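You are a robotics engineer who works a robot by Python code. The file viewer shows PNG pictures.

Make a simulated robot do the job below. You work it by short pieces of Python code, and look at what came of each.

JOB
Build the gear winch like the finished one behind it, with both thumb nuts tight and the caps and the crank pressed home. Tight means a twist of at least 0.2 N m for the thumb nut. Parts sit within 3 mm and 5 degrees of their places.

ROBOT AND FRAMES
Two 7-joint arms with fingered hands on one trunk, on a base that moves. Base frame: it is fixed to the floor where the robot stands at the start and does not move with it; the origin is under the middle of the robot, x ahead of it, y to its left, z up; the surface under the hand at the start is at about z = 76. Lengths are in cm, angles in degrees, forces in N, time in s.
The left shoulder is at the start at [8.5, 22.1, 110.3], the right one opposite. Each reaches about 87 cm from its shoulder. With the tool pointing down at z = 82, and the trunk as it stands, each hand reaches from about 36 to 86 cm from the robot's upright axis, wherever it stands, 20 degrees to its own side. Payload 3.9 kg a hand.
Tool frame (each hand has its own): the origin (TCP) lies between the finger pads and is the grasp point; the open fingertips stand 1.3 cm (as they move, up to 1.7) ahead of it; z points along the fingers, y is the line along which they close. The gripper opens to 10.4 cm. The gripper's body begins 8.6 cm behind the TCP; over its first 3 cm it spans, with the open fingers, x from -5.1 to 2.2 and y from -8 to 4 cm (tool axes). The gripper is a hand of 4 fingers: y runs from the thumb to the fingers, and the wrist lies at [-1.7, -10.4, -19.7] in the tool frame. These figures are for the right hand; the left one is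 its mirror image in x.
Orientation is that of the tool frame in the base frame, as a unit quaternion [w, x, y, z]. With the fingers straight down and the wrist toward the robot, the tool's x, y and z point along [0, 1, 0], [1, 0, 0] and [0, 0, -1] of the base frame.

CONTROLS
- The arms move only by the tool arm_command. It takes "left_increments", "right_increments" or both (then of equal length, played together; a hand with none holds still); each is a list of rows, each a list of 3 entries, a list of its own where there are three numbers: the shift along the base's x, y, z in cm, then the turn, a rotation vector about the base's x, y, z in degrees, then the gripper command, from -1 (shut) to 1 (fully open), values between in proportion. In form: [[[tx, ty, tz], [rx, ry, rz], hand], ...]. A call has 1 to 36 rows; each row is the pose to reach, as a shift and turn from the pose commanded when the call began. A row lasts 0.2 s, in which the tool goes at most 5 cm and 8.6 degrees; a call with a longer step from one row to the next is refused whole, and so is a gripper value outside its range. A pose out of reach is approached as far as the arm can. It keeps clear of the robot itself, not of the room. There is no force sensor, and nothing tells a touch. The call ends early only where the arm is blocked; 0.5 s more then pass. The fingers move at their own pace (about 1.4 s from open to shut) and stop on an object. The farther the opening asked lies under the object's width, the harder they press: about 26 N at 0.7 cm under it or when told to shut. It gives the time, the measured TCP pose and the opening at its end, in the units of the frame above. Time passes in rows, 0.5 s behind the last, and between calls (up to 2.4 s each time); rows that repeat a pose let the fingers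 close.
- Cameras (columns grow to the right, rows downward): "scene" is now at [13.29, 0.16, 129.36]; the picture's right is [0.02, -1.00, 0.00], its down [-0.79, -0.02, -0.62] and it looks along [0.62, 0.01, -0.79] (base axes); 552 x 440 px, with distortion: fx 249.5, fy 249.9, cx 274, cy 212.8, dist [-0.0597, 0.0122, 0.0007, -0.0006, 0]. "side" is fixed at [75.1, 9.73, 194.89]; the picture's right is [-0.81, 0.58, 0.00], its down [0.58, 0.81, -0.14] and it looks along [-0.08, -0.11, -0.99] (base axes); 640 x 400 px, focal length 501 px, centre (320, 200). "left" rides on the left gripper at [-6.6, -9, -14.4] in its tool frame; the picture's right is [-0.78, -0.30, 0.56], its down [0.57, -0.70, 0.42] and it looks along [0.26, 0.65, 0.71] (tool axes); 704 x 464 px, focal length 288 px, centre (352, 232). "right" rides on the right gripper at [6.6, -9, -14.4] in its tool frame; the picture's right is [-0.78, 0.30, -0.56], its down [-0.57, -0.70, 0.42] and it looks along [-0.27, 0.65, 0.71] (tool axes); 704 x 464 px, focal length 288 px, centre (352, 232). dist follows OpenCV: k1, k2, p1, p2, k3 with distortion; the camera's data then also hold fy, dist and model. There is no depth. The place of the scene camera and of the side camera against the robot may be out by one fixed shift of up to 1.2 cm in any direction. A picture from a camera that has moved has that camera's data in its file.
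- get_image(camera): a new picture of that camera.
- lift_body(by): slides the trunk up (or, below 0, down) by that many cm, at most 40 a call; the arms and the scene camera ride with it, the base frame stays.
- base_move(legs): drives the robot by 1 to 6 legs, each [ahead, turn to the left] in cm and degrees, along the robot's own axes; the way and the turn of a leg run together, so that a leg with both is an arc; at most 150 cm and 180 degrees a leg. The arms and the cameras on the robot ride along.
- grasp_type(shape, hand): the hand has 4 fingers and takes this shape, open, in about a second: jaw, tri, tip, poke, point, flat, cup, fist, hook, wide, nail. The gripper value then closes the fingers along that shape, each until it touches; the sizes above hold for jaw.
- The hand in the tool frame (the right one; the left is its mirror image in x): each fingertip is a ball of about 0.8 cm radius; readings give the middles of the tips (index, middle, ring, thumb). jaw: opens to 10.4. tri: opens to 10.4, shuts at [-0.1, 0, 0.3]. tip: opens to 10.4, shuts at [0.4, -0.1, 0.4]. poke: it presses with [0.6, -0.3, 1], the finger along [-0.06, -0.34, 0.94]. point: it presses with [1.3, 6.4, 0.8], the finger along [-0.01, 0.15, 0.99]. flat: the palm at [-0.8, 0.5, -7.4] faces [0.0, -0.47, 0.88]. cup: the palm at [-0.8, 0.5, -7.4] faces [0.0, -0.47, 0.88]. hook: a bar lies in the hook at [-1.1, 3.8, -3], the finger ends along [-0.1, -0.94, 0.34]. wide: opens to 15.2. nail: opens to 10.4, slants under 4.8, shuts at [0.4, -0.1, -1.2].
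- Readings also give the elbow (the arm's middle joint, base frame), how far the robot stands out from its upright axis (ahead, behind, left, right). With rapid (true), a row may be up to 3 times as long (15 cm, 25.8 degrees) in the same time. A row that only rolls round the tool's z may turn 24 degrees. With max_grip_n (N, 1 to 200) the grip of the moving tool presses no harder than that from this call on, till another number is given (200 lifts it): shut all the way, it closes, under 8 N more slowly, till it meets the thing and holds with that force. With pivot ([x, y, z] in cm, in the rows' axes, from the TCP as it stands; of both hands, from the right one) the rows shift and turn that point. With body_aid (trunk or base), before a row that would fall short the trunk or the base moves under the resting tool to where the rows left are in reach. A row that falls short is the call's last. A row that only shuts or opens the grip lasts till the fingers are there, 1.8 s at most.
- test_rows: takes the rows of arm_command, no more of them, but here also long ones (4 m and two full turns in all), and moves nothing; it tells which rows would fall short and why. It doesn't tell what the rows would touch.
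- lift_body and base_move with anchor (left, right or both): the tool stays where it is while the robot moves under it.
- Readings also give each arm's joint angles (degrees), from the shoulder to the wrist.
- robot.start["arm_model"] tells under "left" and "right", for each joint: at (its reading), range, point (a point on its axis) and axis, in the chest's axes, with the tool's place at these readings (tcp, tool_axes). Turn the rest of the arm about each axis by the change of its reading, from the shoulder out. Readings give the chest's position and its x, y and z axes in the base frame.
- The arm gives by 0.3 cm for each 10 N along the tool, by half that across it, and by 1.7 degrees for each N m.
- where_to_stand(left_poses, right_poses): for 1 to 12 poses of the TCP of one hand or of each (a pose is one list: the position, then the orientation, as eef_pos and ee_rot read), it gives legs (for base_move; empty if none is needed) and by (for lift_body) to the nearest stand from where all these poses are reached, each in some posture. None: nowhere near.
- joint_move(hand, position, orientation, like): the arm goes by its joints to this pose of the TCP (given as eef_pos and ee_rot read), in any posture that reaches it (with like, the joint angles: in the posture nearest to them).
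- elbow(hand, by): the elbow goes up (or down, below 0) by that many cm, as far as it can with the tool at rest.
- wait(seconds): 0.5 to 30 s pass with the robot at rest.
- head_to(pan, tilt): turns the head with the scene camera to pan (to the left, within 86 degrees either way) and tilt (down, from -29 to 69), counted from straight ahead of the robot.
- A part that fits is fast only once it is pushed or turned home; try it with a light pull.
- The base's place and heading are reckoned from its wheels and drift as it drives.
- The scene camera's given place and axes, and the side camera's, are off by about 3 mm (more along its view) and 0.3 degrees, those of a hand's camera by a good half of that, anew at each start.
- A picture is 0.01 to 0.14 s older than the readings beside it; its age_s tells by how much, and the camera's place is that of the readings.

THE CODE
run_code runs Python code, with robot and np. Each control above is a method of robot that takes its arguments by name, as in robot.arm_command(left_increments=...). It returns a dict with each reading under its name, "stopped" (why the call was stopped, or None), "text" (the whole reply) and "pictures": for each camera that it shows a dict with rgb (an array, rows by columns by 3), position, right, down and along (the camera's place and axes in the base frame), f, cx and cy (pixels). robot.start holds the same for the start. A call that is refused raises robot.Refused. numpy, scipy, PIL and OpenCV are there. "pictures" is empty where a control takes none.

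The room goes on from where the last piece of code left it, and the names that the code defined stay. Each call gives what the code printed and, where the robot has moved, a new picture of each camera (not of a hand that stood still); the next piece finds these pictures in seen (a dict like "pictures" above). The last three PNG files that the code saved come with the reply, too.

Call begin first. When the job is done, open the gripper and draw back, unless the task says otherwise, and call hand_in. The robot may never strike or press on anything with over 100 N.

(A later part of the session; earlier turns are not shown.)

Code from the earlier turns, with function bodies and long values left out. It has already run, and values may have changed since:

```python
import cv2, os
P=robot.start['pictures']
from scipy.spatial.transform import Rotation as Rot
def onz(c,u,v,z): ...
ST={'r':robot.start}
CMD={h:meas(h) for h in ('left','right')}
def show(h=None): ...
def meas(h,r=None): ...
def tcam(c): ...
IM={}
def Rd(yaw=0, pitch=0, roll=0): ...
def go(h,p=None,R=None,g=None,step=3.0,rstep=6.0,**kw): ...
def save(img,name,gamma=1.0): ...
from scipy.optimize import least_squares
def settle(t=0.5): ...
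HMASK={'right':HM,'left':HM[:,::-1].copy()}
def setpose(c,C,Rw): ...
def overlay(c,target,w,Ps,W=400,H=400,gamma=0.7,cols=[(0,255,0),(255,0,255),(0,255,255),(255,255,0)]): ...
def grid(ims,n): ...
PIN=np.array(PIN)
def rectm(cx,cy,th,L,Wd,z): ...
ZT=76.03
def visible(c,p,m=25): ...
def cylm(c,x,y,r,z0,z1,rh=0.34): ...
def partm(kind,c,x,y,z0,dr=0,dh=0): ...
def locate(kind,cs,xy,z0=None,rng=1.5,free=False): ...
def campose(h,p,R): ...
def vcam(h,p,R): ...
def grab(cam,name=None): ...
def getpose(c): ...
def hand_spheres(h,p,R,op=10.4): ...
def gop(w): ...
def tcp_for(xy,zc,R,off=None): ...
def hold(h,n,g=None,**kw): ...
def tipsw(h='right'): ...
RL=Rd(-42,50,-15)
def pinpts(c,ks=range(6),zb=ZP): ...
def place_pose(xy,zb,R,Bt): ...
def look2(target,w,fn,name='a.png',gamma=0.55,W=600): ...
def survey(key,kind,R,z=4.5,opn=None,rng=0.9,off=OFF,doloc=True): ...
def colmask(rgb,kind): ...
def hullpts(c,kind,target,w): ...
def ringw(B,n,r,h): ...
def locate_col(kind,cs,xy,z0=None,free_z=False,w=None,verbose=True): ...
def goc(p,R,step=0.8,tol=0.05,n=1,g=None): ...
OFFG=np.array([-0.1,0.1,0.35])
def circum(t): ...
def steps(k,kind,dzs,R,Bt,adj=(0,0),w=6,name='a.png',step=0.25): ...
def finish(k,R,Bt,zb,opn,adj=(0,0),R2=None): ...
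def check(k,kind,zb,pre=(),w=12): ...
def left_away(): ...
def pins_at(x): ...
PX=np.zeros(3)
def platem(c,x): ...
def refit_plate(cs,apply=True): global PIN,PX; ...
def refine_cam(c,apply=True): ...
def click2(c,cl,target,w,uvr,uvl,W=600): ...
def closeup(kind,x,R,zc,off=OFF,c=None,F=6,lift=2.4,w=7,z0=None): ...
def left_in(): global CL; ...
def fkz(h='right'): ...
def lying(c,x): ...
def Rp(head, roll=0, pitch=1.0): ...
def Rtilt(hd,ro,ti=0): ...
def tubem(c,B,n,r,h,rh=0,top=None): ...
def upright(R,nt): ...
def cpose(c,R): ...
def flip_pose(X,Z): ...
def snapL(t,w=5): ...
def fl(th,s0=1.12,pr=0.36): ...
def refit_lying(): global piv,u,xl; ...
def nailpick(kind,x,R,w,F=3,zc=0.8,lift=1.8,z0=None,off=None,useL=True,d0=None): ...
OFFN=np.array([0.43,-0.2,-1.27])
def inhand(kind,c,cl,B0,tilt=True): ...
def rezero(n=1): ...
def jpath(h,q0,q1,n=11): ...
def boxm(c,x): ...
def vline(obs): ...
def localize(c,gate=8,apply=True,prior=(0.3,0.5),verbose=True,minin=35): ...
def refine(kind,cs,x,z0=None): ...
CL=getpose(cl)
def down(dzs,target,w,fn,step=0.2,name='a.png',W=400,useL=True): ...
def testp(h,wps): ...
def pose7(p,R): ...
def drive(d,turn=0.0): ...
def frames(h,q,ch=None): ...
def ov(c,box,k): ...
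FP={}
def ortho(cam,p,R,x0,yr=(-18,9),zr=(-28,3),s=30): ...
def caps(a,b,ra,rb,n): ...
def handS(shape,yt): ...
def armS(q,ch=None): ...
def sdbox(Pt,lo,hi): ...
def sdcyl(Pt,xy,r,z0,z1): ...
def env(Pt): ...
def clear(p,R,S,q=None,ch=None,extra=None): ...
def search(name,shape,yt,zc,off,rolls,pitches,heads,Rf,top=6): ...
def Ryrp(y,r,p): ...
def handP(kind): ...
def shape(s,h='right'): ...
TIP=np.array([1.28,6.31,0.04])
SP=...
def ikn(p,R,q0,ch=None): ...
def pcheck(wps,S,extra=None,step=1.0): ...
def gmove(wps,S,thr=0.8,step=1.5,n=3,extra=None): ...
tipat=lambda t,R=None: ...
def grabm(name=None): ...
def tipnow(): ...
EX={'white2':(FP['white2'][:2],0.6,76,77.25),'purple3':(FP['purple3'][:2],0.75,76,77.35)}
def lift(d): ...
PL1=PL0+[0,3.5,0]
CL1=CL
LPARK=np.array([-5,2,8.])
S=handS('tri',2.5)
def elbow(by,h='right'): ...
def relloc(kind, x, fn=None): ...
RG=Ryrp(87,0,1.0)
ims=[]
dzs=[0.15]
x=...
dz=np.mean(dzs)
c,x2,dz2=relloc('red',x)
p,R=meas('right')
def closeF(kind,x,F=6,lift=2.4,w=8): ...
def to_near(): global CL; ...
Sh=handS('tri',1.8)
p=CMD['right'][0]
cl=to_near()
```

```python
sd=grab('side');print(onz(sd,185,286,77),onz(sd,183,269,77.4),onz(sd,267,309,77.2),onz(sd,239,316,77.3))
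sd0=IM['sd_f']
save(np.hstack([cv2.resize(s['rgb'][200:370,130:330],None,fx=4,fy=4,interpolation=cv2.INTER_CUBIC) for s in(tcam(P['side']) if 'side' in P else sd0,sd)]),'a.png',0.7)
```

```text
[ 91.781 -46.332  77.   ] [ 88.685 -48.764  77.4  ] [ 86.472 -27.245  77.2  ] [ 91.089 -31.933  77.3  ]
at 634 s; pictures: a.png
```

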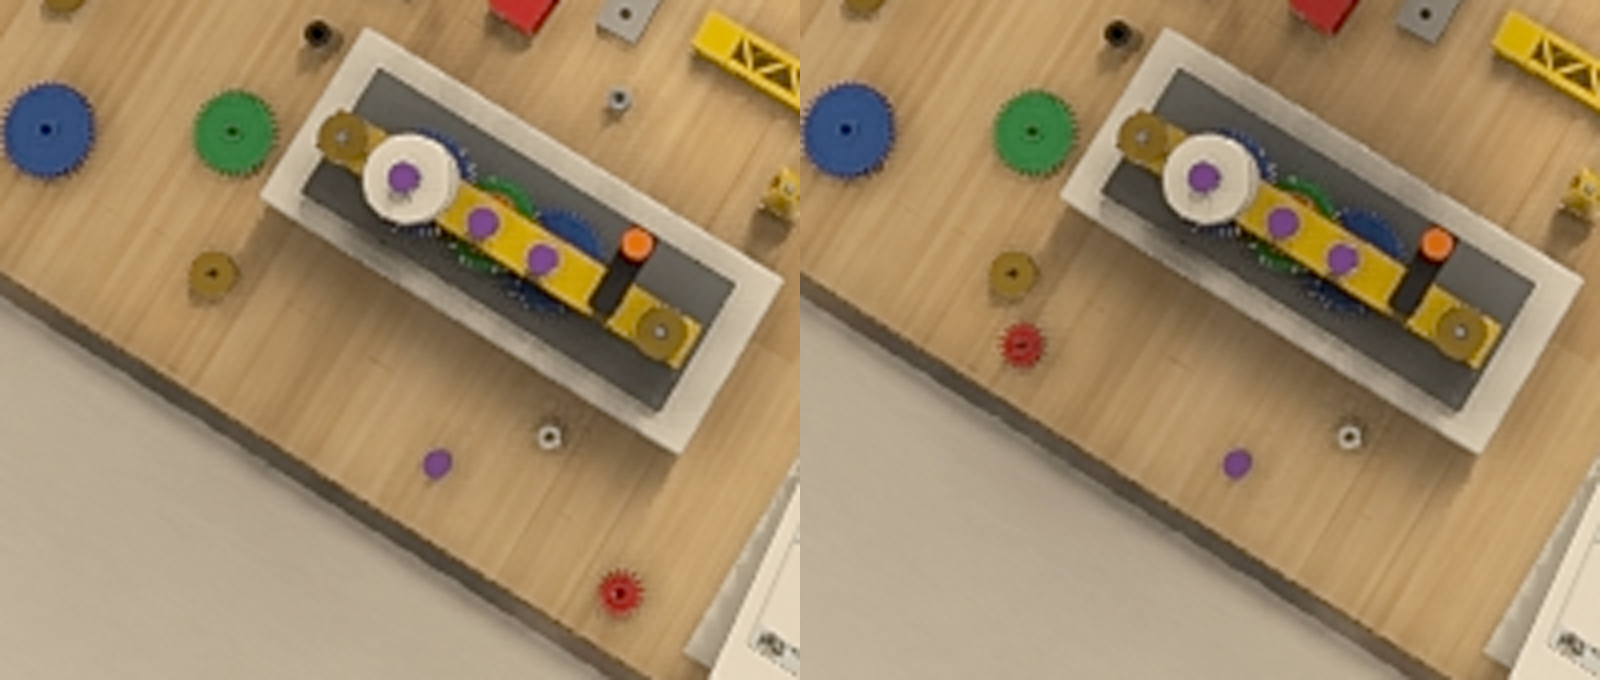

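```python
def to_far():
    go('left',CMD['left'][0]+LPARK)
    lift(-6);drive(27)
print(CMD['right'][0]);rezero();print(CMD['right'][0]);CMD['left']=(CMD['left'][0]+[-0.13,-0.8,0],CMD['left'][1])
go('right',CMD['right'][0]+[0,-16,0],Rd(0,2),g=gop(3.6));show('right')
to_far()
FP['red2']=np.array([92.1,-46.1,ZT])
gmove([([87,-55,100],Rd(0,0)),([88,-55,88],Rd(10,0))],handS('tri',2.6),thr=1.5,step=2.5);settle();show('right')
h1=grab('right');x=locate_col('red',[h1],FP['red2']);xn=locate_col('nut',[h1],FP['nut2']);xg=locate_col('green',[h1],FP['green'])
save(overlay(h1,np.r_[(x[:2]+xn[:2])/2,ZT+0.5],10,[partm('red',h1,*x[:2],ZT)[0]],800,800,0.6),'a.png')
```

```text
[ 57.298 -27.615 107.   ]
loc right inl 181 / 246 tcp dev [-0.047 -0.061 -0.121] rot [-0.04  -0.026 -0.101]
[ 57.061 -27.871 106.939]
right pos [ 57.153 -43.731 107.24 ] dev [0.092 0.141 0.301] drot [ 0.003 -0.32   0.382] open 3.29 elbow [31.03, -41.69, 120.31] j [6.7, 79.7, -1.7, 111.6, 66.0, -62.1, 25.9]
lift None [  0.03   -0.057 119.34 ]
drive None [25.37, 10.72, 23.2] [ 27.656  -0.214 119.43 ] []
left pos [69.267  7.053 89.81 ] dev [-0.157  0.435 -0.046] drot [-0.023 -0.525 -0.26 ] open 0.56 elbow [8.07, 40.61, 95.12] j [-26.3, 26.6, -9.1, 134.1, 93.1, -38.3, -59.1]
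right pos [ 84.664 -44.001 101.04 ] dev [0.02  0.051 0.101] drot [ 0.03  -0.235  0.408] open 3.29 elbow [55.9, -30.89, 114.31] j [6.6, 79.6, -2.1, 111.5, 65.8, -61.7, 26.0]
min clear 3.77 now (np.float64(3.997061183709576), 'wall', np.int64(26))
right pos [ 87.799 -55.021  88.11 ] dev [-0.201 -0.021  0.11 ] drot [ 0.122 -0.341  0.094] open 3.29 elbow [59.78, -26.15, 109.09] j [19.2, 66.0, -12.5, 75.9, 76.7, -55.1, -15.8]
col fit [ 92.643 -45.698  -0.087   0.   ] inl 0.96
col fit [ 89.365 -48.303  -0.133   0.   ] inl 0.99
col fit [ 81.935 -51.738  -0.044   0.   ] inl 1.0
at 645 s; pictures: scene, right, left, side, a.png
```

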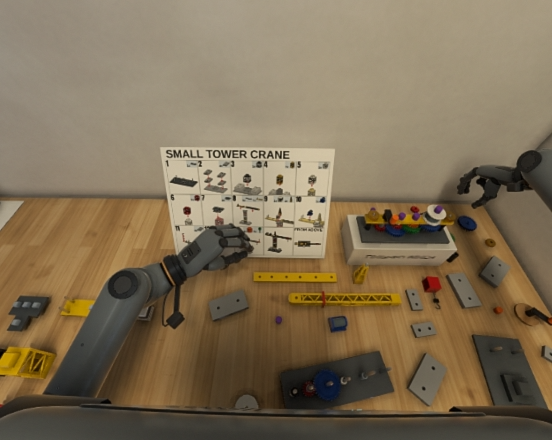

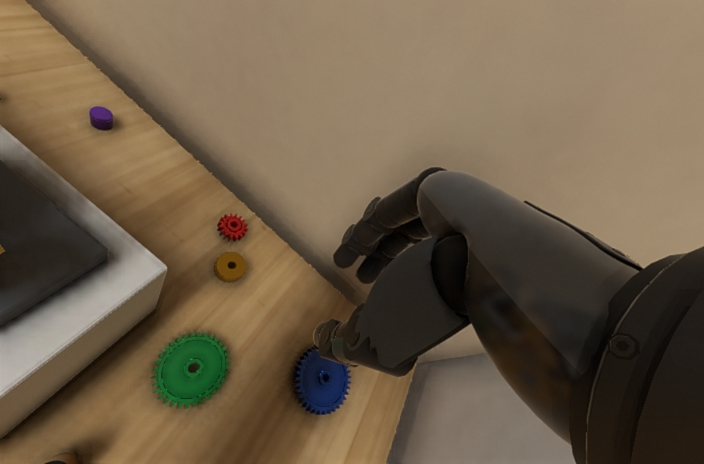

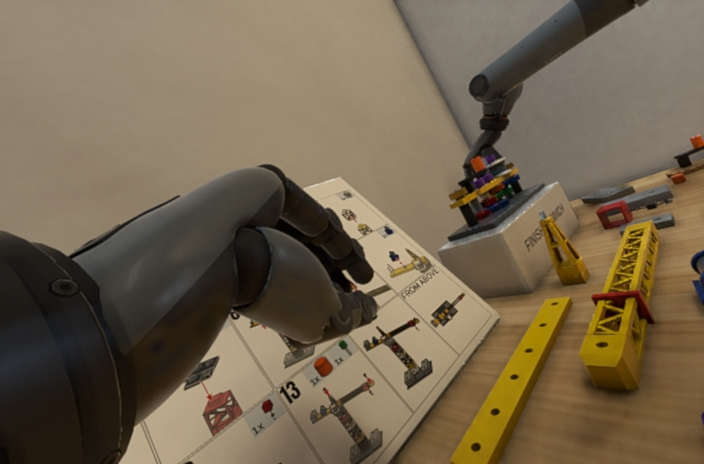

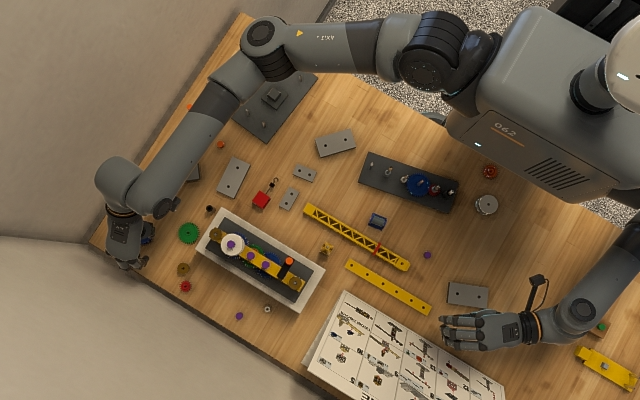

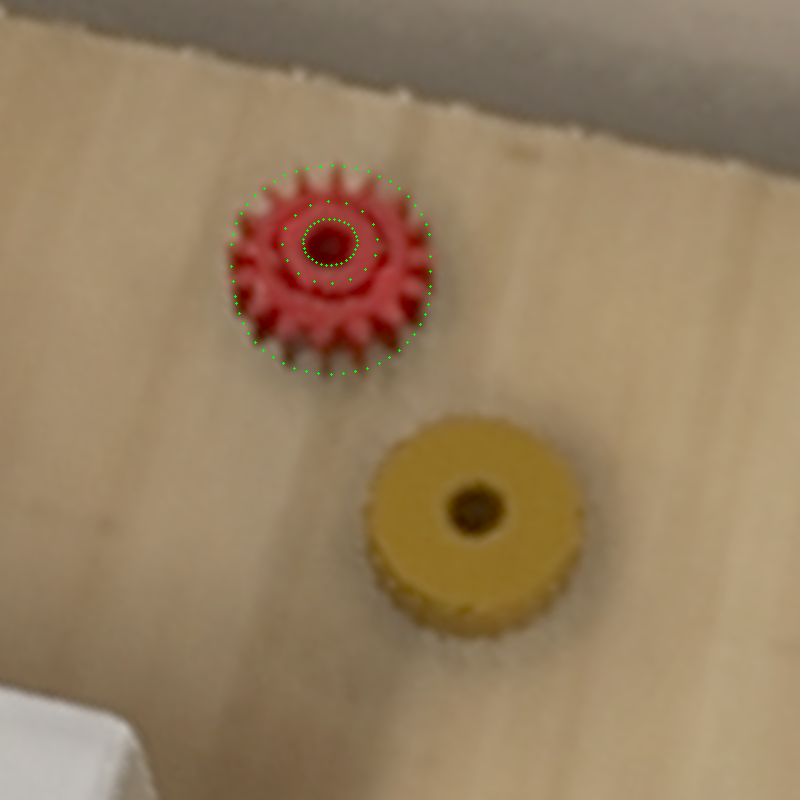

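```python
d=np.r_[(xn[:2]-FP['nut2'][:2]+xg[:2]-FP['green'][:2])/2,0];print(d)
CMD['right']=(CMD['right'][0]-d,CMD['right'][1]);FP['red2']=np.r_[x[:2],ZT]-d;FP['nut2']=np.r_[xn[:2],ZT]-d;FP['green']=np.r_[xg[:2],ZT]-d
EX={'white2':(FP['white2'][:2],0.6,76,77.25),'purple3':(FP['purple3'][:2],0.75,76,77.35),'nut2':(FP['nut2'][:2],1.35,76,77.45),'green':(FP['green'][:2],2.5,76,77.2),'blue2':(FP['blue2'][:2],2.8,76,77.2),'post2':(FP['post2'][:2],0.7,76,79.7),'nut1':(FP['nut1'][:2],1.35,76,77.45)}
def search2(name,shape,yt,zc,off,rolls,pitches,heads,Rf,top=5,xy=None):
    S=handS(shape,yt);res=[];ex={k:v for k,v in EX.items() if k!=name};xy=FP[name] if xy is None else xy
    for hd in heads:
        for ro in rolls:
            for pi in pitches:
                R=Rf(hd,ro,pi);cc,k,i=clear(tcp_for(xy,ZT+zc,R,off),R,S,extra=ex);res.append((min(cc,2)-0.015*abs(ro)-0.03*abs(pi-2),cc,hd,ro,pi,k,i))
    res.sort(reverse=True);out=[]
    for r in res:
        if all(abs(r[2]-o[2])>=15 for o in out): out.append(r)
        if len(out)>=top: break
    print(name,shape)
    for o in out:
        R=Rf(*o[2:5]);p=tcp_for(xy,ZT+zc,R,off);t=[]
        for q0 in([40,50,-35,55,95,-60,40-o[2]],[35,20,-10,60,20,-70,40-o[2]]):
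            q,e1=ikn(p,R,q0);cc=clear(p,R,S,q,extra=ex);t.append('e%.2f %s %.1f%s'%(e1,q.round(),cc[0],cc[1]))
        print('   cl %.2f head %d roll %d pitch %d %s %d'%o[1:],*t)
search2('red2','nail',2.4,0.8,OFFN,range(-40,41,5),(-3,2,7),range(-80,150,5),Rp)
search2('red2','tri',2.5,1.1,OFFG,(-3,0,3),(0,2,4),range(-100,130,5),Ryrp)
search2('nut2','tri',2.6,1.1,OFFG,(0,),(1.5,),range(-100,130,5),Ryrp)
```

```text
[0.477 0.328 0.   ]
red2 nail
   cl 1.91 head 130 roll 30 pitch 2 wall 28 e4.69 [  50.   41.  -13.   21.   91.  -89. -150.] 1.9wall e4.69 [  50.   41.  -12.   21.   90.  -89. -150.] 1.9wall
   cl 1.38 head -50 roll 0 pitch 7 nut2 25 e0.00 [ 42.  51. -66.  67.  25. -70. 110.] -3.9bar e0.00 [ 28.  31. -25.  59.  -4. -73.  89.] -4.7bar
   cl 1.34 head 115 roll 20 pitch 2 wall 28 e3.41 [  50.   41.  -17.   21.   91.  -82. -134.] 1.3wall e3.41 [  50.   41.  -15.   21.   89.  -82. -134.] 1.3wall
   cl 0.81 head 100 roll 15 pitch 2 wall 25 e2.26 [  50.   41.  -17.   21.   91.  -76. -120.] 0.8wall e2.26 [  50.   40.  -14.   21.   89.  -76. -120.] 0.8wall
   cl 0.44 head -35 roll 0 pitch 2 drum 57 e0.00 [ 36.  54. -57.  70.  26. -60.  93.] -3.8bar e0.00 [ 24.  32. -19.  64.   2. -65.  70.] -3.9bar
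red2 tri
   cl 1.26 head -60 roll -3 pitch 2 wall 15 e0.00 [ 39.  57. -62.  74.  29. -64. 103.] -2.1drum e0.00 [ 26.  36. -23.  68.   5. -70.  81.] -2.3bar
   cl 0.62 head -45 roll 0 pitch 2 wall 15 e0.00 [ 35.  58. -57.  75.  27. -57.  88.] -3.2drum e0.00 [ 23.  37. -20.  70.   7. -64.  65.] -2.1bar
   cl 0.45 head -30 roll -3 pitch 2 wall 15 e0.00 [ 28.  59. -47.  77.  30. -45.  70.] -4.0drum e0.00 [ 19.  37. -14.  74.  16. -55.  46.] -2.9drum
   cl 0.45 head 90 roll 3 pitch 2 wall 40 e3.26 [  55.   42.  -29.   21.   91.  -83. -115.] 0.4wall e3.26 [  55.   41.  -27.   21.   90.  -83. -115.] 0.4wall
   cl 0.40 head -15 roll -3 pitch 2 wall 15 e0.00 [ 26.  60. -43.  76.  41. -37.  46.] -3.1drum e0.00 [ 19.  37.  -9.  73.  28. -51.  22.] -2.8drum
nut2 tri
   cl 3.07 head 85 roll 0 pitch 1 wall 40 e2.61 [  53.   44.  -27.   21.   91.  -85. -111.] 3.1wall e2.61 [  52.   44.  -25.   21.   89.  -85. -111.] 3.1wall
   cl 2.67 head 70 roll 0 pitch 1 wall 40 e1.42 [  51.   45.  -23.   21.   92.  -80. -101.] 2.7wall e1.42 [  51.   44.  -19.   21.   88.  -80. -101.] 2.7wall
   cl 2.29 head 55 roll 0 pitch 1 green 9 e0.08 [ 49.  46. -26.  23.  96. -73. -88.] 2.3green e0.10 [ 48.  41.   0.  22.  71. -77. -89.] 2.3green
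   cl 1.88 head 40 roll 0 pitch 1 green 9 e0.00 [ 33.  56. -27.  53.  98. -58. -62.] 1.9green e0.00 [ 32.  35.  14.  50.  58. -75. -66.] 1.9green
   cl 1.67 head -75 roll 0 pitch 1 drum 60 e0.00 [ 42.  59. -66.  74.  36. -74. 113.] -1.9drum e0.00 [ 26.  38. -25.  67.   6. -81.  92.] -2.1bar
at 645 s; pictures: none, as the robot has not moved
```

```python
g0=FP['red2'][:2];gm=np.array([92.1,-51]);g1=np.array([89.2,-55.0])
path=[np.r_[g0,ZT+1.8],np.r_[gm,ZT+1.8],np.r_[g1,ZT+1.8]]
res=[]
for y in range(-30,60,10):
    for r in range(-20,21,10):
        for p in range(-25,6,5):
            R=Ryrp(y,r,p);o=min(clear(t-R.apply(TIP),R,SP,extra=EX) for t in path);res.append((round(float(o[0]),2),y,r,p,o[1],int(o[2])))
res.sort(reverse=True);q0=ST['r']['right_joint angles']
for o in res[:12]:
    R=Ryrp(*o[1:4]);t=[]
    for pt in path:
        p=pt-R.apply(TIP);q,e1=ikn(p,R,q0);t.append('e%.1f j4 %d %.1f'%(e1,q[3],clear(p,R,SP,q)[0]))
    print(o,t)
search2('red2','tri',2.5,1.1,OFFG,(0,),(1.5,),range(-60,60,5),Ryrp,xy=g1)
```

```text
(1.77, 50, 20, 0, 'nut2', 20) ['e0.0 j4 66 2.6', 'e0.0 j4 51 4.2', 'e0.0 j4 46 3.2']
(1.77, 50, 20, -5, 'nut2', 20) ['e0.0 j4 70 2.8', 'e0.0 j4 57 4.1', 'e0.0 j4 53 5.2']
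(1.77, 50, 20, -10, 'nut2', 20) ['e0.0 j4 72 2.4', 'e0.0 j4 61 3.8', 'e0.0 j4 58 6.7']
(1.77, 50, 10, -5, 'nut2', 20) ['e0.0 j4 54 2.8', 'e0.0 j4 27 2.9', 'e0.3 j4 21 2.4']
(1.77, 50, 10, -10, 'nut2', 20) ['e0.0 j4 57 2.4', 'e0.0 j4 36 2.4', 'e0.0 j4 30 4.3']
(1.77, 50, 10, -15, 'nut2', 20) ['e0.0 j4 58 1.9', 'e0.0 j4 41 2.0', 'e0.0 j4 38 4.9']
(1.77, 40, 10, 0, 'nut2', 20) ['e0.0 j4 65 3.1', 'e0.0 j4 49 4.2', 'e0.0 j4 43 3.2']
(1.77, 40, 10, -5, 'nut2', 20) ['e0.0 j4 66 2.5', 'e0.0 j4 51 3.7', 'e0.0 j4 48 4.8']
(1.77, 40, 10, -10, 'nut2', 20) ['e0.0 j4 67 1.9', 'e0.0 j4 53 3.1', 'e0.0 j4 51 6.0']
(1.77, 40, 10, -15, 'nut2', 20) ['e0.0 j4 67 1.9', 'e0.0 j4 53 2.6', 'e0.0 j4 52 5.5']
(1.77, 40, 10, -20, 'nut2', 20) ['e0.0 j4 65 1.9', 'e0.0 j4 53 2.0', 'e0.0 j4 52 4.9']
(1.77, 40, 0, -10, 'nut2', 20) ['e0.0 j4 47 2.0', 'e0.5 j4 21 2.1', 'e0.7 j4 20 2.8']
red2 tri
   cl 2.46 head 10 roll 0 pitch 1 green 9 e0.00 [ 28.  62. -33.  60.  88. -39. -26.] 2.5green e0.00 [ 25.  39.   9.  56.  53. -58. -36.] 2.5green
   cl 2.08 head -35 roll 0 pitch 1 green 7 e0.00 [ 26.  65. -48.  72.  35. -42.  67.] -2.1bar e0.00 [ 18.  43. -12.  69.  20. -53.  43.] -1.5bar
   cl 1.76 head 25 roll 0 pitch 1 blue2 9 e0.01 [ 35.  56. -26.  43.  96. -53. -56.] 1.8blue2 e0.01 [ 35.  40.  13.  40.  58. -66. -60.] 1.8blue2
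   cl 1.44 head -50 roll 0 pitch 1 blue2 30 e0.00 [ 32.  64. -55.  72.  33. -52.  85.] -2.7bar e0.00 [ 20.  43. -16.  67.  13. -60.  62.] -2.1drum
   cl 1.10 head 40 roll 0 pitch 1 blue2 9 e0.77 [ 47.  48. -19.  21.  92. -66. -81.] 1.1blue2 e0.77 [ 47.  47. -12.  21.  86. -67. -81.] 1.1blue2
at 645 s; pictures: none, as the robot has not moved
```

```python
go('right',CMD['right'][0]+[-3,0,2]);shape('point');hold('right',1,-1,max_grip_n=4);hold('right',2);TIP=np.array(ST['r']['right_fingertips'][0]);print(TIP)
RP=Ryrp(40,10,-5)
gmove([tipat([91.5,-52,86]),tipat([92,-49.5,81])],SP,thr=1.2,step=2,extra=EX);settle()
c,x,dz=relloc('red',g0);print(x,dz);g0=x
gmove([tipat(np.r_[g0,ZT+2.8])],SP,thr=1.2,step=1,extra=EX);print(tipnow());c2=grabm()
save(grid([overlay(cc,np.r_[g0,ZT+1],12,[partm('red',cc,*g0,ZT)[0],[tipnow()]],400,400,0.6) for cc in(c,c2,grab('side'))],3),'a.png')
```

```text
[1.29 6.35 0.02]
min clear 3.10 now (np.float64(3.4089655609945138), 'nut2', np.int64(20))
col fit [ 92.468 -45.735  -0.093   0.   ] inl 0.99
[ 92.468 -45.735] 0.2613416605891672
min clear 2.29 now (np.float64(2.5854144828888175), 'bar', np.int64(64))
[ 92.641 -45.324  79.137]
at 659 s; pictures: scene, right, side, a.png
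```

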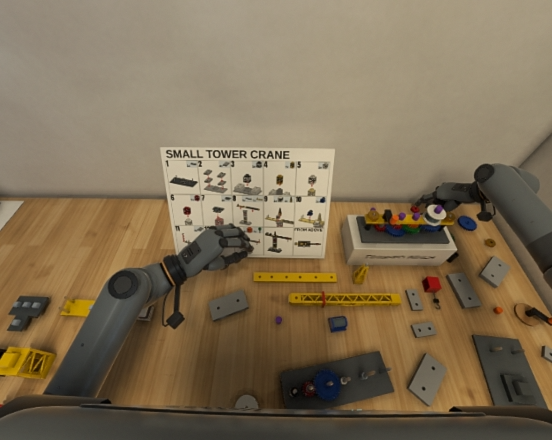

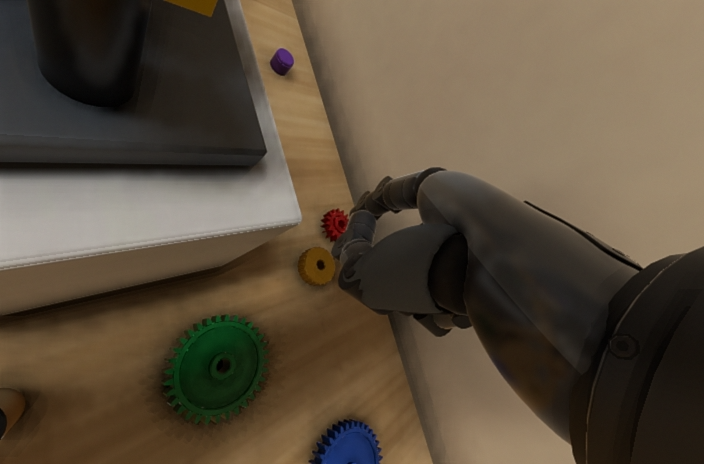

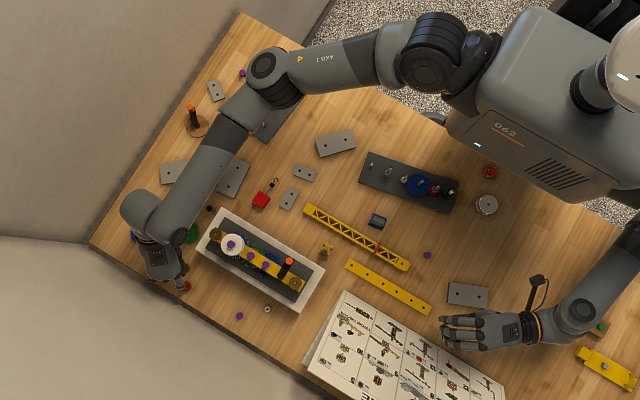

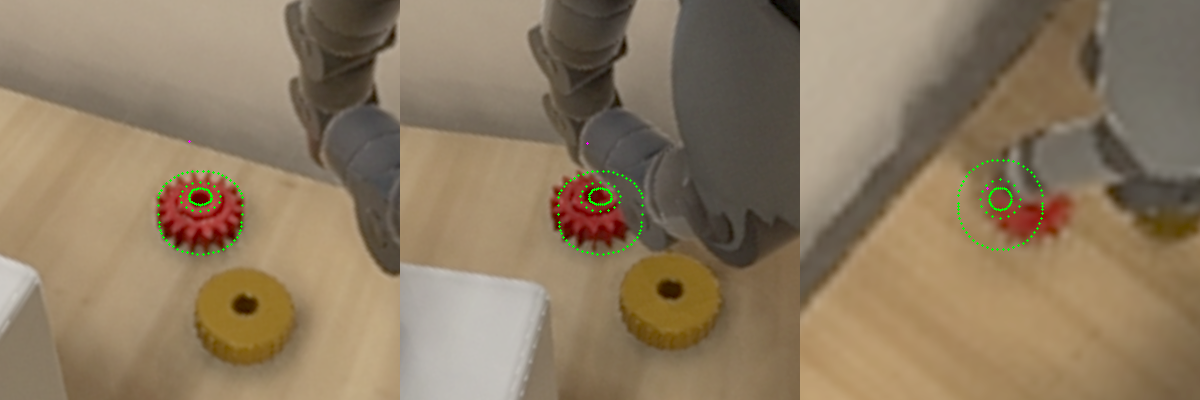

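```python
def tablemask(c):
    uu,vv=np.meshgrid(np.arange(0,704,8),np.arange(0,464,8));D=np.c_[(uu.ravel()-c['cx'])/c['f'],(vv.ravel()-c['cy'])/c['f'],np.ones(uu.size)]@np.array([c['right'],c['down'],c['along']])
    o=c['position'];ok=D[:,2]<-0.25;t=(ZT+0.3-o[2])/np.minimum(D[:,2],-0.25);X=o+D*t[:,None];ok&=(X[:,0]<94.8)&(X[:,1]>-70.5)&(X[:,0]>28.6)
    for s in np.linspace(0.1,0.93,24):
        e=env(o+(X-o)*s);ok&=np.min([v for k,v in e.items() if 'wall' not in k],0)>0.3
    m=cv2.resize(ok.reshape(uu.shape).astype(np.uint8)*255,(704,464),interpolation=cv2.INTER_NEAREST);m&=HMASK['right'];m[150:400,310:]=0
    return cv2.erode(m,np.ones((9,9),np.uint8))
def gray(c):
    g=cv2.cvtColor(c['rgb'],cv2.COLOR_RGB2GRAY).astype(np.float32);g=cv2.GaussianBlur(g,(0,0),0.8);b=cv2.GaussianBlur(g,(0,0),8);return np.clip(128+350*(g-b)/(b+10),0,255).astype(np.uint8)
def odo(c0,c1,pt,guess):
    # motion of the point pt (rides with the tool) between two pictures; c0 has a pose
    if 'kl' not in c0: c0['kl']=cv2.goodFeaturesToTrack(gray(c0),300,0.01,6,mask=tablemask(c0),blockSize=7).reshape(-1,2)
    u0=c0['kl'];X=np.array([onz(c0,u,v,ZT+0.3) for u,v in u0]);C0,R0w=getpose(c0)
    def pr(x):
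        Q=Rot.from_rotvec(np.radians(x[3:]));C=pt+x[:3]+Q.apply(C0-pt);q=(Q*R0w).inv().apply(X-C);return q[:,:2]/q[:,2:]*c0['f']+[c0['cx'],c0['cy']]
    x=np.r_[guess,0,0,0]
    u1,ok,_=cv2.calcOpticalFlowPyrLK(gray(c0),gray(c1),u0.astype(np.float32),pr(x).astype(np.float32),winSize=(19,19),maxLevel=1,flags=cv2.OPTFLOW_USE_INITIAL_FLOW);ok=ok.ravel()>0
    for sc in(1.0,0.3): x=least_squares(lambda x:np.r_[(pr(x)-u1)[ok].ravel(),x[3:]*2],x,loss='cauchy',f_scale=sc).x
    return x,int((np.linalg.norm(pr(x)-u1,axis=1)[ok]<0.5).sum())
def touch(maxd,step=0.15,lag=0.1,toolpt=(0,0,0),verbose=True):
    p0,R=CMD['right'];p0=p0.copy();c0=grab('right');pt=p0+R.apply(toolpt);d=0;t0=np.array(ST['r']['right_fingertips']);log=[]
    while d<maxd-1e-6:
        d=min(maxd,d+step);go('right',p0-[0,0,d],R);c=grab('right');x,n=odo(c0,c,pt,[0,0,-d]);log.append((d,d+x[2]))
        if verbose: print('cmd %.2f lag %.3f'%(d,d+x[2]),x[:2],x[3:],n,(np.array(ST['r']['right_fingertips'])-t0)[[0,1,3],2])
        if d+x[2]-min(0.03,min(l for _,l in log))>lag: return d,d+x[2]
    return d,None
gmove([tipat(np.r_[g0-[0.12,0.1],ZT+2.25])],SP,thr=1.2,step=0.3,extra=EX);print(tipnow())
print(touch(0.9,toolpt=TIP),tipnow())
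```

```text
min clear 2.26 now (np.float64(2.340906872386936), 'bar', np.int64(64))
[ 92.597 -45.382  78.487]
Traceback (most recent call last):
  File "code151", line 28, in <module>
    print(touch(0.9,toolpt=TIP),tipnow())
          ~~~~~^^^^^^^^^^^^^^^^
  File "code151", line 23, in touch
    d=min(maxd,d+step);go('right',p0-[0,0,d],R);c=grab('right');x,n=odo(c0,c,pt,[0,0,-d]);log.append((d,d+x[2]))
                                                                    ~~~^^^^^^^^^^^^^^^^^^
  File "code151", line 17, in odo
    u1,ok,_=cv2.calcOpticalFlowPyrLK(gray(c0),gray(c1),u0.astype(np.float32),pr(x).astype(np.float32),winSize=(19,19),maxLevel=1,flags=cv2.OPTFLOW_USE_INITIAL_FLOW);ok=ok.ravel()>0
            ~~~~~~~~~~~~~~~~~~~~~~~~^^^^^^^^^^^^^^^^^^^^^^^^^^^^^^^^^^^^^^^^^^^^^^^^^^^^^^^^^^^^^^^^^^^^^^^^^^^^^^^^^^^^^^^^^^^^^^^^^^^^^^^^^^^^^^^^^^^^^^^^^^^^^^^^
cv2.error: OpenCV(4.12.0) :-1: error: (-5:Bad argument) in function 'calcOpticalFlowPyrLK'
> Overload resolution failed:
>  - Layout of the output array nextPts is incompatible with cv::Mat
>  - Expected Ptr<cv::UMat> for argument 'nextPts'
at 660 s; pictures: scene, right, side
```

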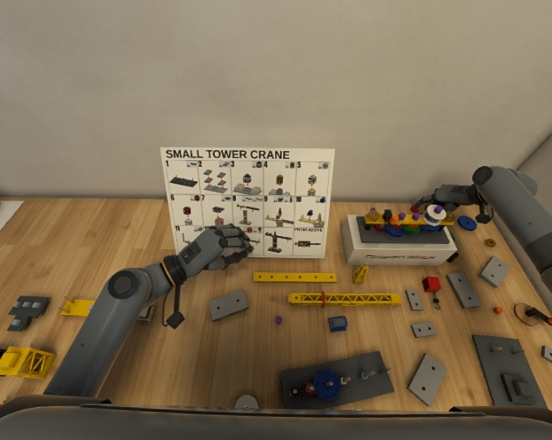

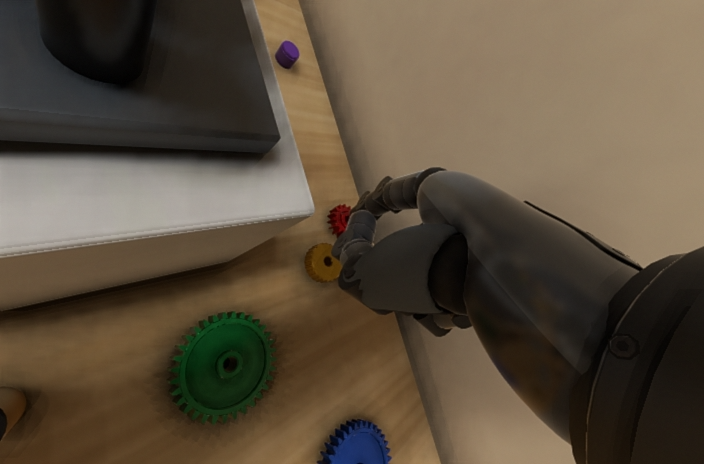

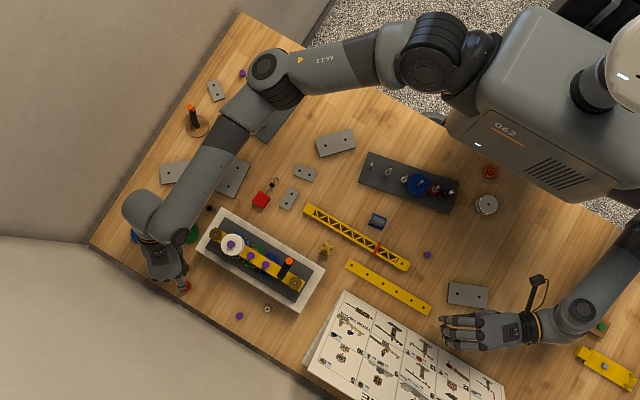

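```python
def odo(c0,c1,pt,guess):
    if 'kl' not in c0: c0['kl']=cv2.goodFeaturesToTrack(gray(c0),300,0.01,6,mask=tablemask(c0),blockSize=7).reshape(-1,2)
    u0=c0['kl'];X=np.array([onz(c0,u,v,ZT+0.3) for u,v in u0]);C0,R0w=getpose(c0)
    def pr(x):
        Q=Rot.from_rotvec(np.radians(x[3:]));C=pt+x[:3]+Q.apply(C0-pt);q=(Q*R0w).inv().apply(X-C);return q[:,:2]/q[:,2:]*c0['f']+[c0['cx'],c0['cy']]
    x=np.r_[guess,0,0,0];A=lambda a:np.ascontiguousarray(a,dtype=np.float32).reshape(-1,1,2)
    u1,ok,_=cv2.calcOpticalFlowPyrLK(gray(c0),gray(c1),A(u0),A(pr(x)),winSize=(19,19),maxLevel=1,flags=cv2.OPTFLOW_USE_INITIAL_FLOW);ok=ok.ravel()>0;u1=u1.reshape(-1,2)
    for sc in(1.0,0.3): x=least_squares(lambda x:np.r_[(pr(x)-u1)[ok].ravel(),x[3:]*2],x,loss='cauchy',f_scale=sc).x
    return x,int((np.linalg.norm(pr(x)-u1,axis=1)[ok]<0.5).sum())
print(touch(0.75,toolpt=TIP),tipnow(),CMD['right'][0]+RP.apply(TIP))
```

```text
cmd 0.15 lag 0.024 [-0.091 -0.023] [ 0.002  0.063 -0.017] 105 [0. 0. 0.]
cmd 0.30 lag 0.055 [-0.055 -0.021] [-0.02  -0.035  0.009] 104 [0. 0. 0.]
cmd 0.45 lag 0.135 [-0.046 -0.03 ] [-0.014 -0.044  0.034] 114 [0. 0. 0.]
(0.44999999999999996, np.float64(0.13478975305883834)) [ 92.626 -45.416  78.007] [ 92.348 -45.835  77.68 ]
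at 662 s; pictures: scene, right, side
```

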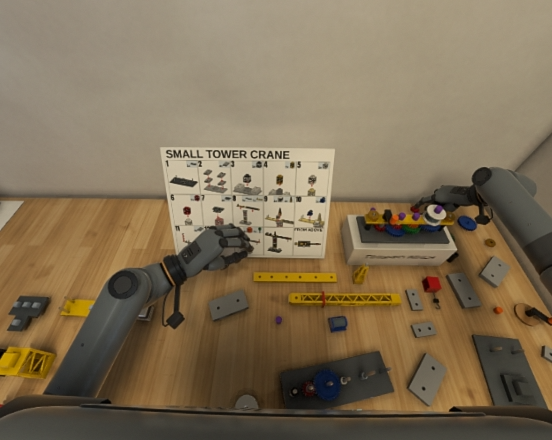

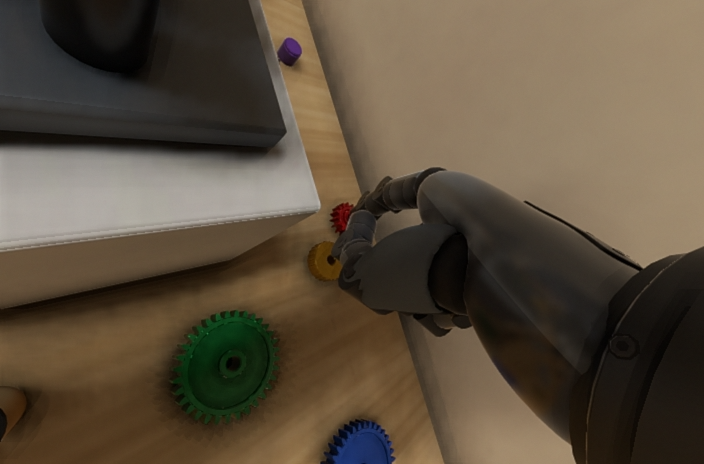

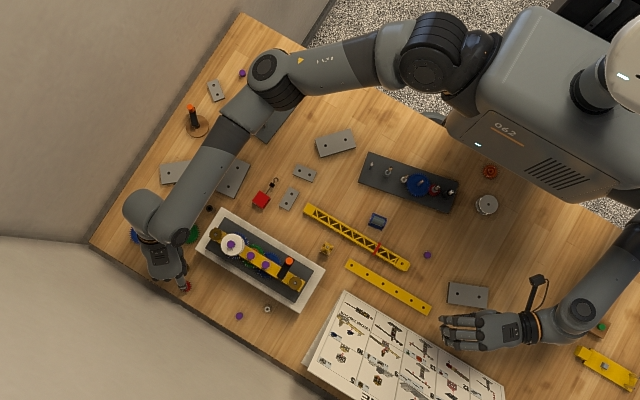

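```python
t0=CMD['right'][0]+RP.apply(TIP)-[0,0,0.1];gmove([tipat(t0)],SP,thr=1.2)
ims=[]
for d in([0.1,-1.5,0],[0.1,-5,0]):
    gmove([tipat(t0+d)],SP,thr=1.2,step=0.4,n=8);c=grab('right');ex=g0+d[:2]
    ims+=[overlay(cc,np.r_[ex,ZT+1],12,[partm('red',cc,*ex,ZT)[0]],400,400,0.6) for cc in(c,grab('side'))];print(tipnow())
save(grid(ims,4),'a.png')
```

```text
min clear 2.33 now (np.float64(2.2488444572894815), 'bar', np.int64(64))
min clear 2.69 now (np.float64(2.977346444266226), 'wall', np.int64(35))
[ 92.798 -47.064  77.777]
min clear 3.37 now (np.float64(3.244363083764776), 'wall', np.int64(35))
[ 92.545 -50.503  77.947]
at 666 s; pictures: scene, right, side, a.png
```

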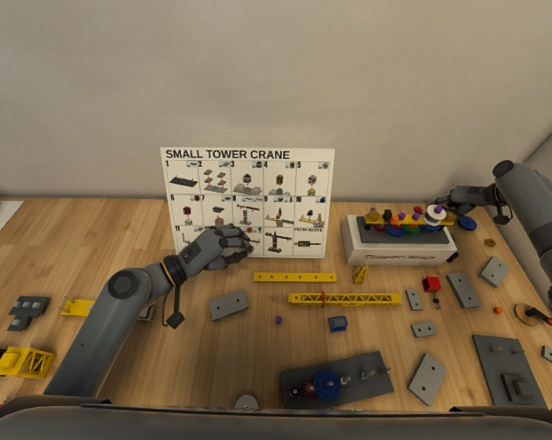

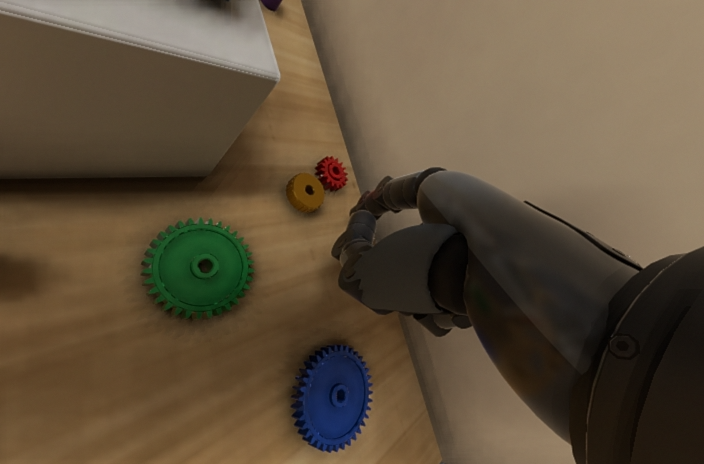

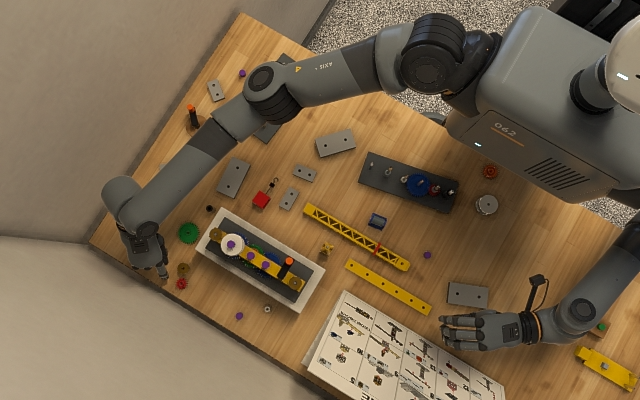

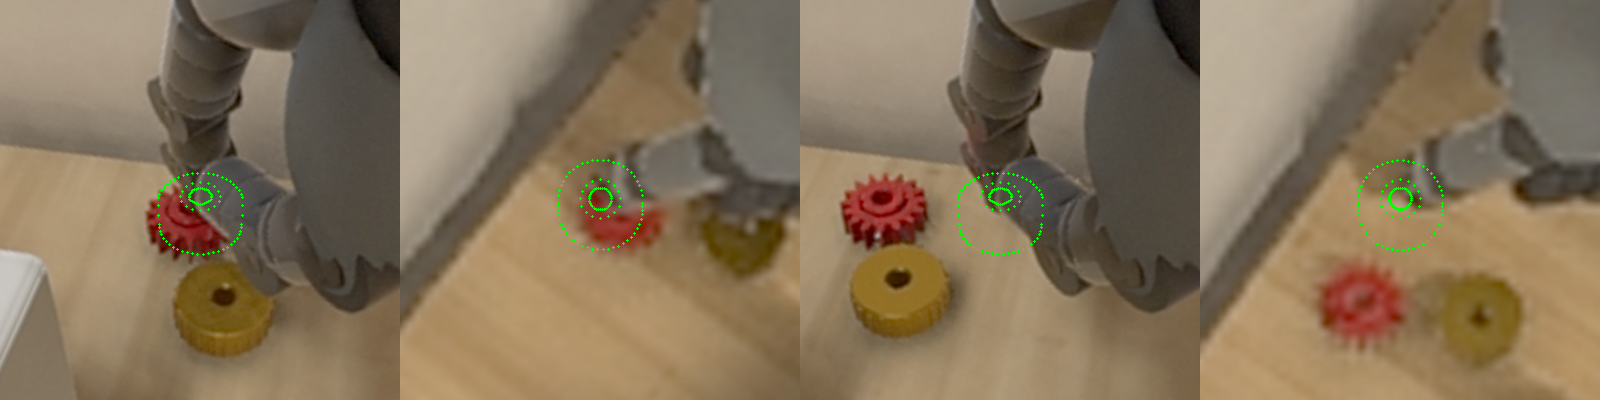

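```python
def stroke(g0,g1,rr=1.95,z=1.0,mg=0.55):
    dirn=(g1-g0)/np.linalg.norm(g1-g0);st=g0-(rr+mg)*dirn;en=g1-rr*dirn;t=CMD['right'][0]+RP.apply(TIP)
    gmove([tipat(np.r_[t[:2],ZT+3]),tipat(np.r_[st,ZT+3]),tipat(np.r_[st,ZT+z])],SP,thr=1.0,step=1,n=6)
    gmove([tipat(np.r_[en,ZT+z])],SP,thr=1.0,step=0.5,n=8)
    gmove([tipat(np.r_[en-0.3*dirn,ZT+z]),tipat(np.r_[en-0.3*dirn,ZT+3]),tipat(np.r_[g1+[0,-3.5],ZT+4])],SP,thr=1.0,step=1,n=6)
    c,x,dz=relloc('red',g1);save(overlay(c,np.r_[x,ZT+1],14,[partm('red',c,*x,ZT)[0]],500,500,0.6),'a.png');return x
c,x,dz=relloc('red',g0+[0,-1.3]);print(x,locate_col('nut',[c],FP['nut2']))
x=stroke(x,x+[0.1,-4.2],z=0.85);print(x)
```

```text
col fit [ 92.322 -47.057  -0.07    0.   ] inl 0.96
col fit [ 89.027 -48.578  -0.111   0.   ] inl 0.92
[ 92.322 -47.057] [ 89.027 -48.578  -0.111   0.   ]
min clear 1.02 now (np.float64(0.8576523887843259), 'bar', np.int64(64))
min clear 1.48 now (np.float64(3.1890548378185684), 'wall', np.int64(35))
min clear 3.40 now (np.float64(3.150191904790654), 'wall', np.int64(35))
col fit [ 92.303 -51.134  -0.071   0.   ] inl 0.99
[ 92.303 -51.134]
at 675 s; pictures: scene, right, side, a.png
```

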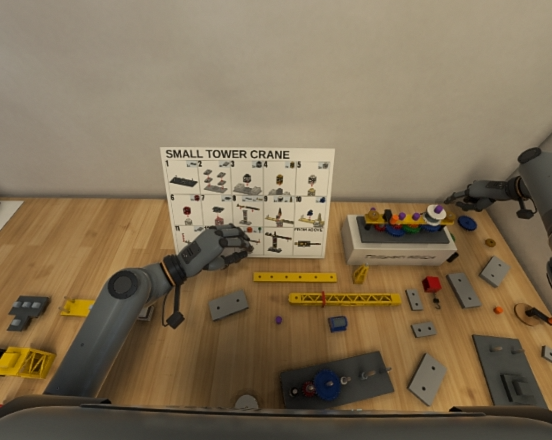

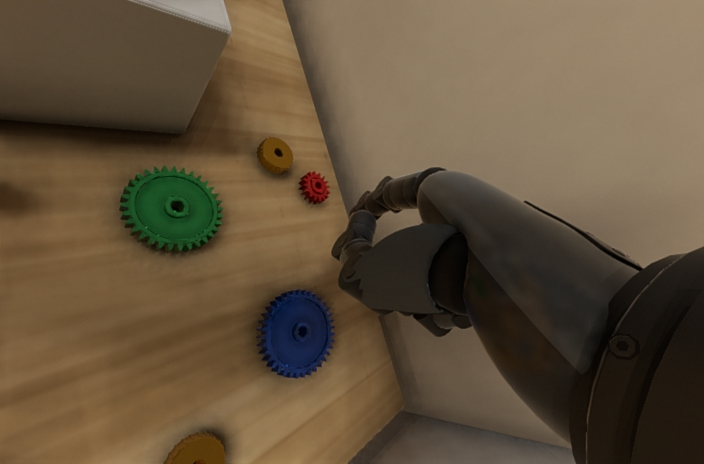

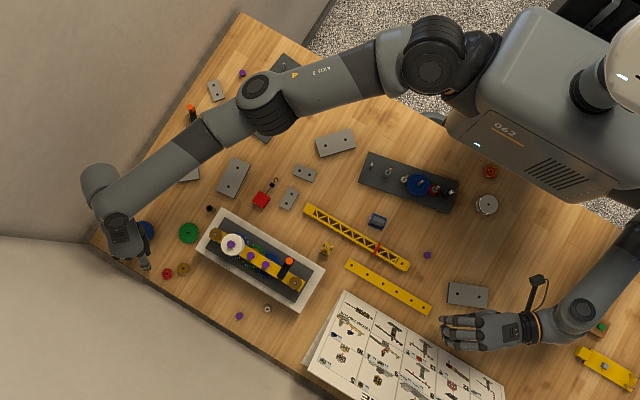

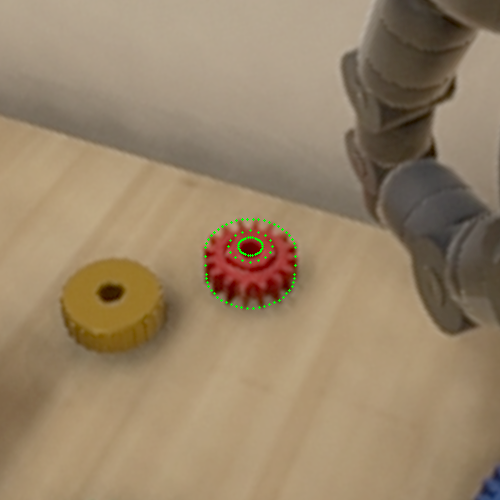

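```python
x=stroke(x,np.array([89.0,-54.5]),z=0.85);print(x);FP['red2']=np.r_[x,ZT]
gmove([([85,-56,88],Rd(10,1.2))],SP,thr=1.2,step=2,extra=EX);shape('tri');hold('right',1,gop(3.5),max_grip_n=6)
RG=Rd(10,1.2);S=handS('tri',2.55)
def approach(kind,x,R,S,off=OFFG,zs=(5,2.4),fn=None,ex=None,w=8,thr=1.0):
    ims=[];dzs=[]
    for z in zs:
        gmove([(tcp_for(x,ZT+z,R,off),R)],S,thr=thr,step=1.5,extra=ex)
        c,x,dz=relloc(kind,x,fn);dzs.append(dz);print(x,dz,np.degrees((meas('right')[1]*R.inv()).as_rotvec()));ims.append(overlay(c,np.r_[x,ZT+1],w,[partm(kind,c,*x,ZT)[0]],450,450,0.55))
    return x,np.mean(dzs),ims
x,dz,ims=approach('red',x,RG,S,ex=EX)
gmove([(tcp_for(x,ZT+1.45-dz,RG,OFFG),RG)],S,thr=1.0,step=0.4,extra=EX)
print(touch(0.75));p,R=meas('right');print(p+R.apply(ST['r']['right_fingertips']))
c,x2,dz2=relloc('red',x);ims.append(overlay(c,np.r_[x,ZT+1],8,[partm('red',c,*x,ZT)[0]],450,450,0.55));save(grid(ims,3),'a.png')
```

```text
min clear 1.76 now (np.float64(1.3226927000128597), 'wall', np.int64(35))
min clear 2.10 now (np.float64(5.148130062740089), 'wall', np.int64(35))
min clear 1.74 now (np.float64(1.7858096386758406), 'rwall', np.int64(58))
col fit [ 88.946 -54.234  -0.082   0.   ] inl 0.96
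[ 88.946 -54.234]
min clear 2.73 now (np.float64(4.986088446670939), 'wall', np.int64(20))
min clear 3.04 now (np.float64(2.5367071053089774), 'wall', np.int64(26))
col fit [ 88.683 -54.25   -0.061   0.   ] inl 0.86
[ 88.683 -54.25 ] 0.16217100277214058 [ 0.115 -0.165  0.453]
min clear 2.11 now (np.float64(2.2336054225982753), 'green', np.int64(10))
col fit [ 88.97  -54.233  -0.031   0.   ] inl 0.86
[ 88.97  -54.233] 0.2521710027721298 [ 0.186 -0.255  0.453]
min clear 1.90 now (np.float64(2.0301531098340644), 'green', np.int64(9))
cmd 0.15 lag 0.036 [-0.082 -0.032] [-0.074 -0.084 -0.036] 106 [0. 0. 0.]
cmd 0.30 lag 0.047 [-0.086 -0.064] [ 0.023  0.191 -0.06 ] 105 [0. 0. 0.]
cmd 0.45 lag 0.090 [ 0.062 -0.068] [ 0.068  0.422 -0.035] 100 [0. 0. 0.]
cmd 0.60 lag 0.123 [ 0.074 -0.076] [ 0.065  0.375 -0.003] 93 [0. 0. 0.]
cmd 0.75 lag 0.245 [0.101 0.034] [ 0.026  0.572 -0.028] 86 [0.   0.   0.07]
(0.75, np.float64(0.24490327950205582))
[[ 91.691 -52.555  76.879]
 [ 91.932 -54.544  77.015]
 [ 89.054 -57.071  82.752]
 [ 86.713 -54.531  76.991]]
col fit [ 88.872 -54.221  -0.052   0.   ] inl 0.75
at 695 s; pictures: scene, right, side, a.png
```

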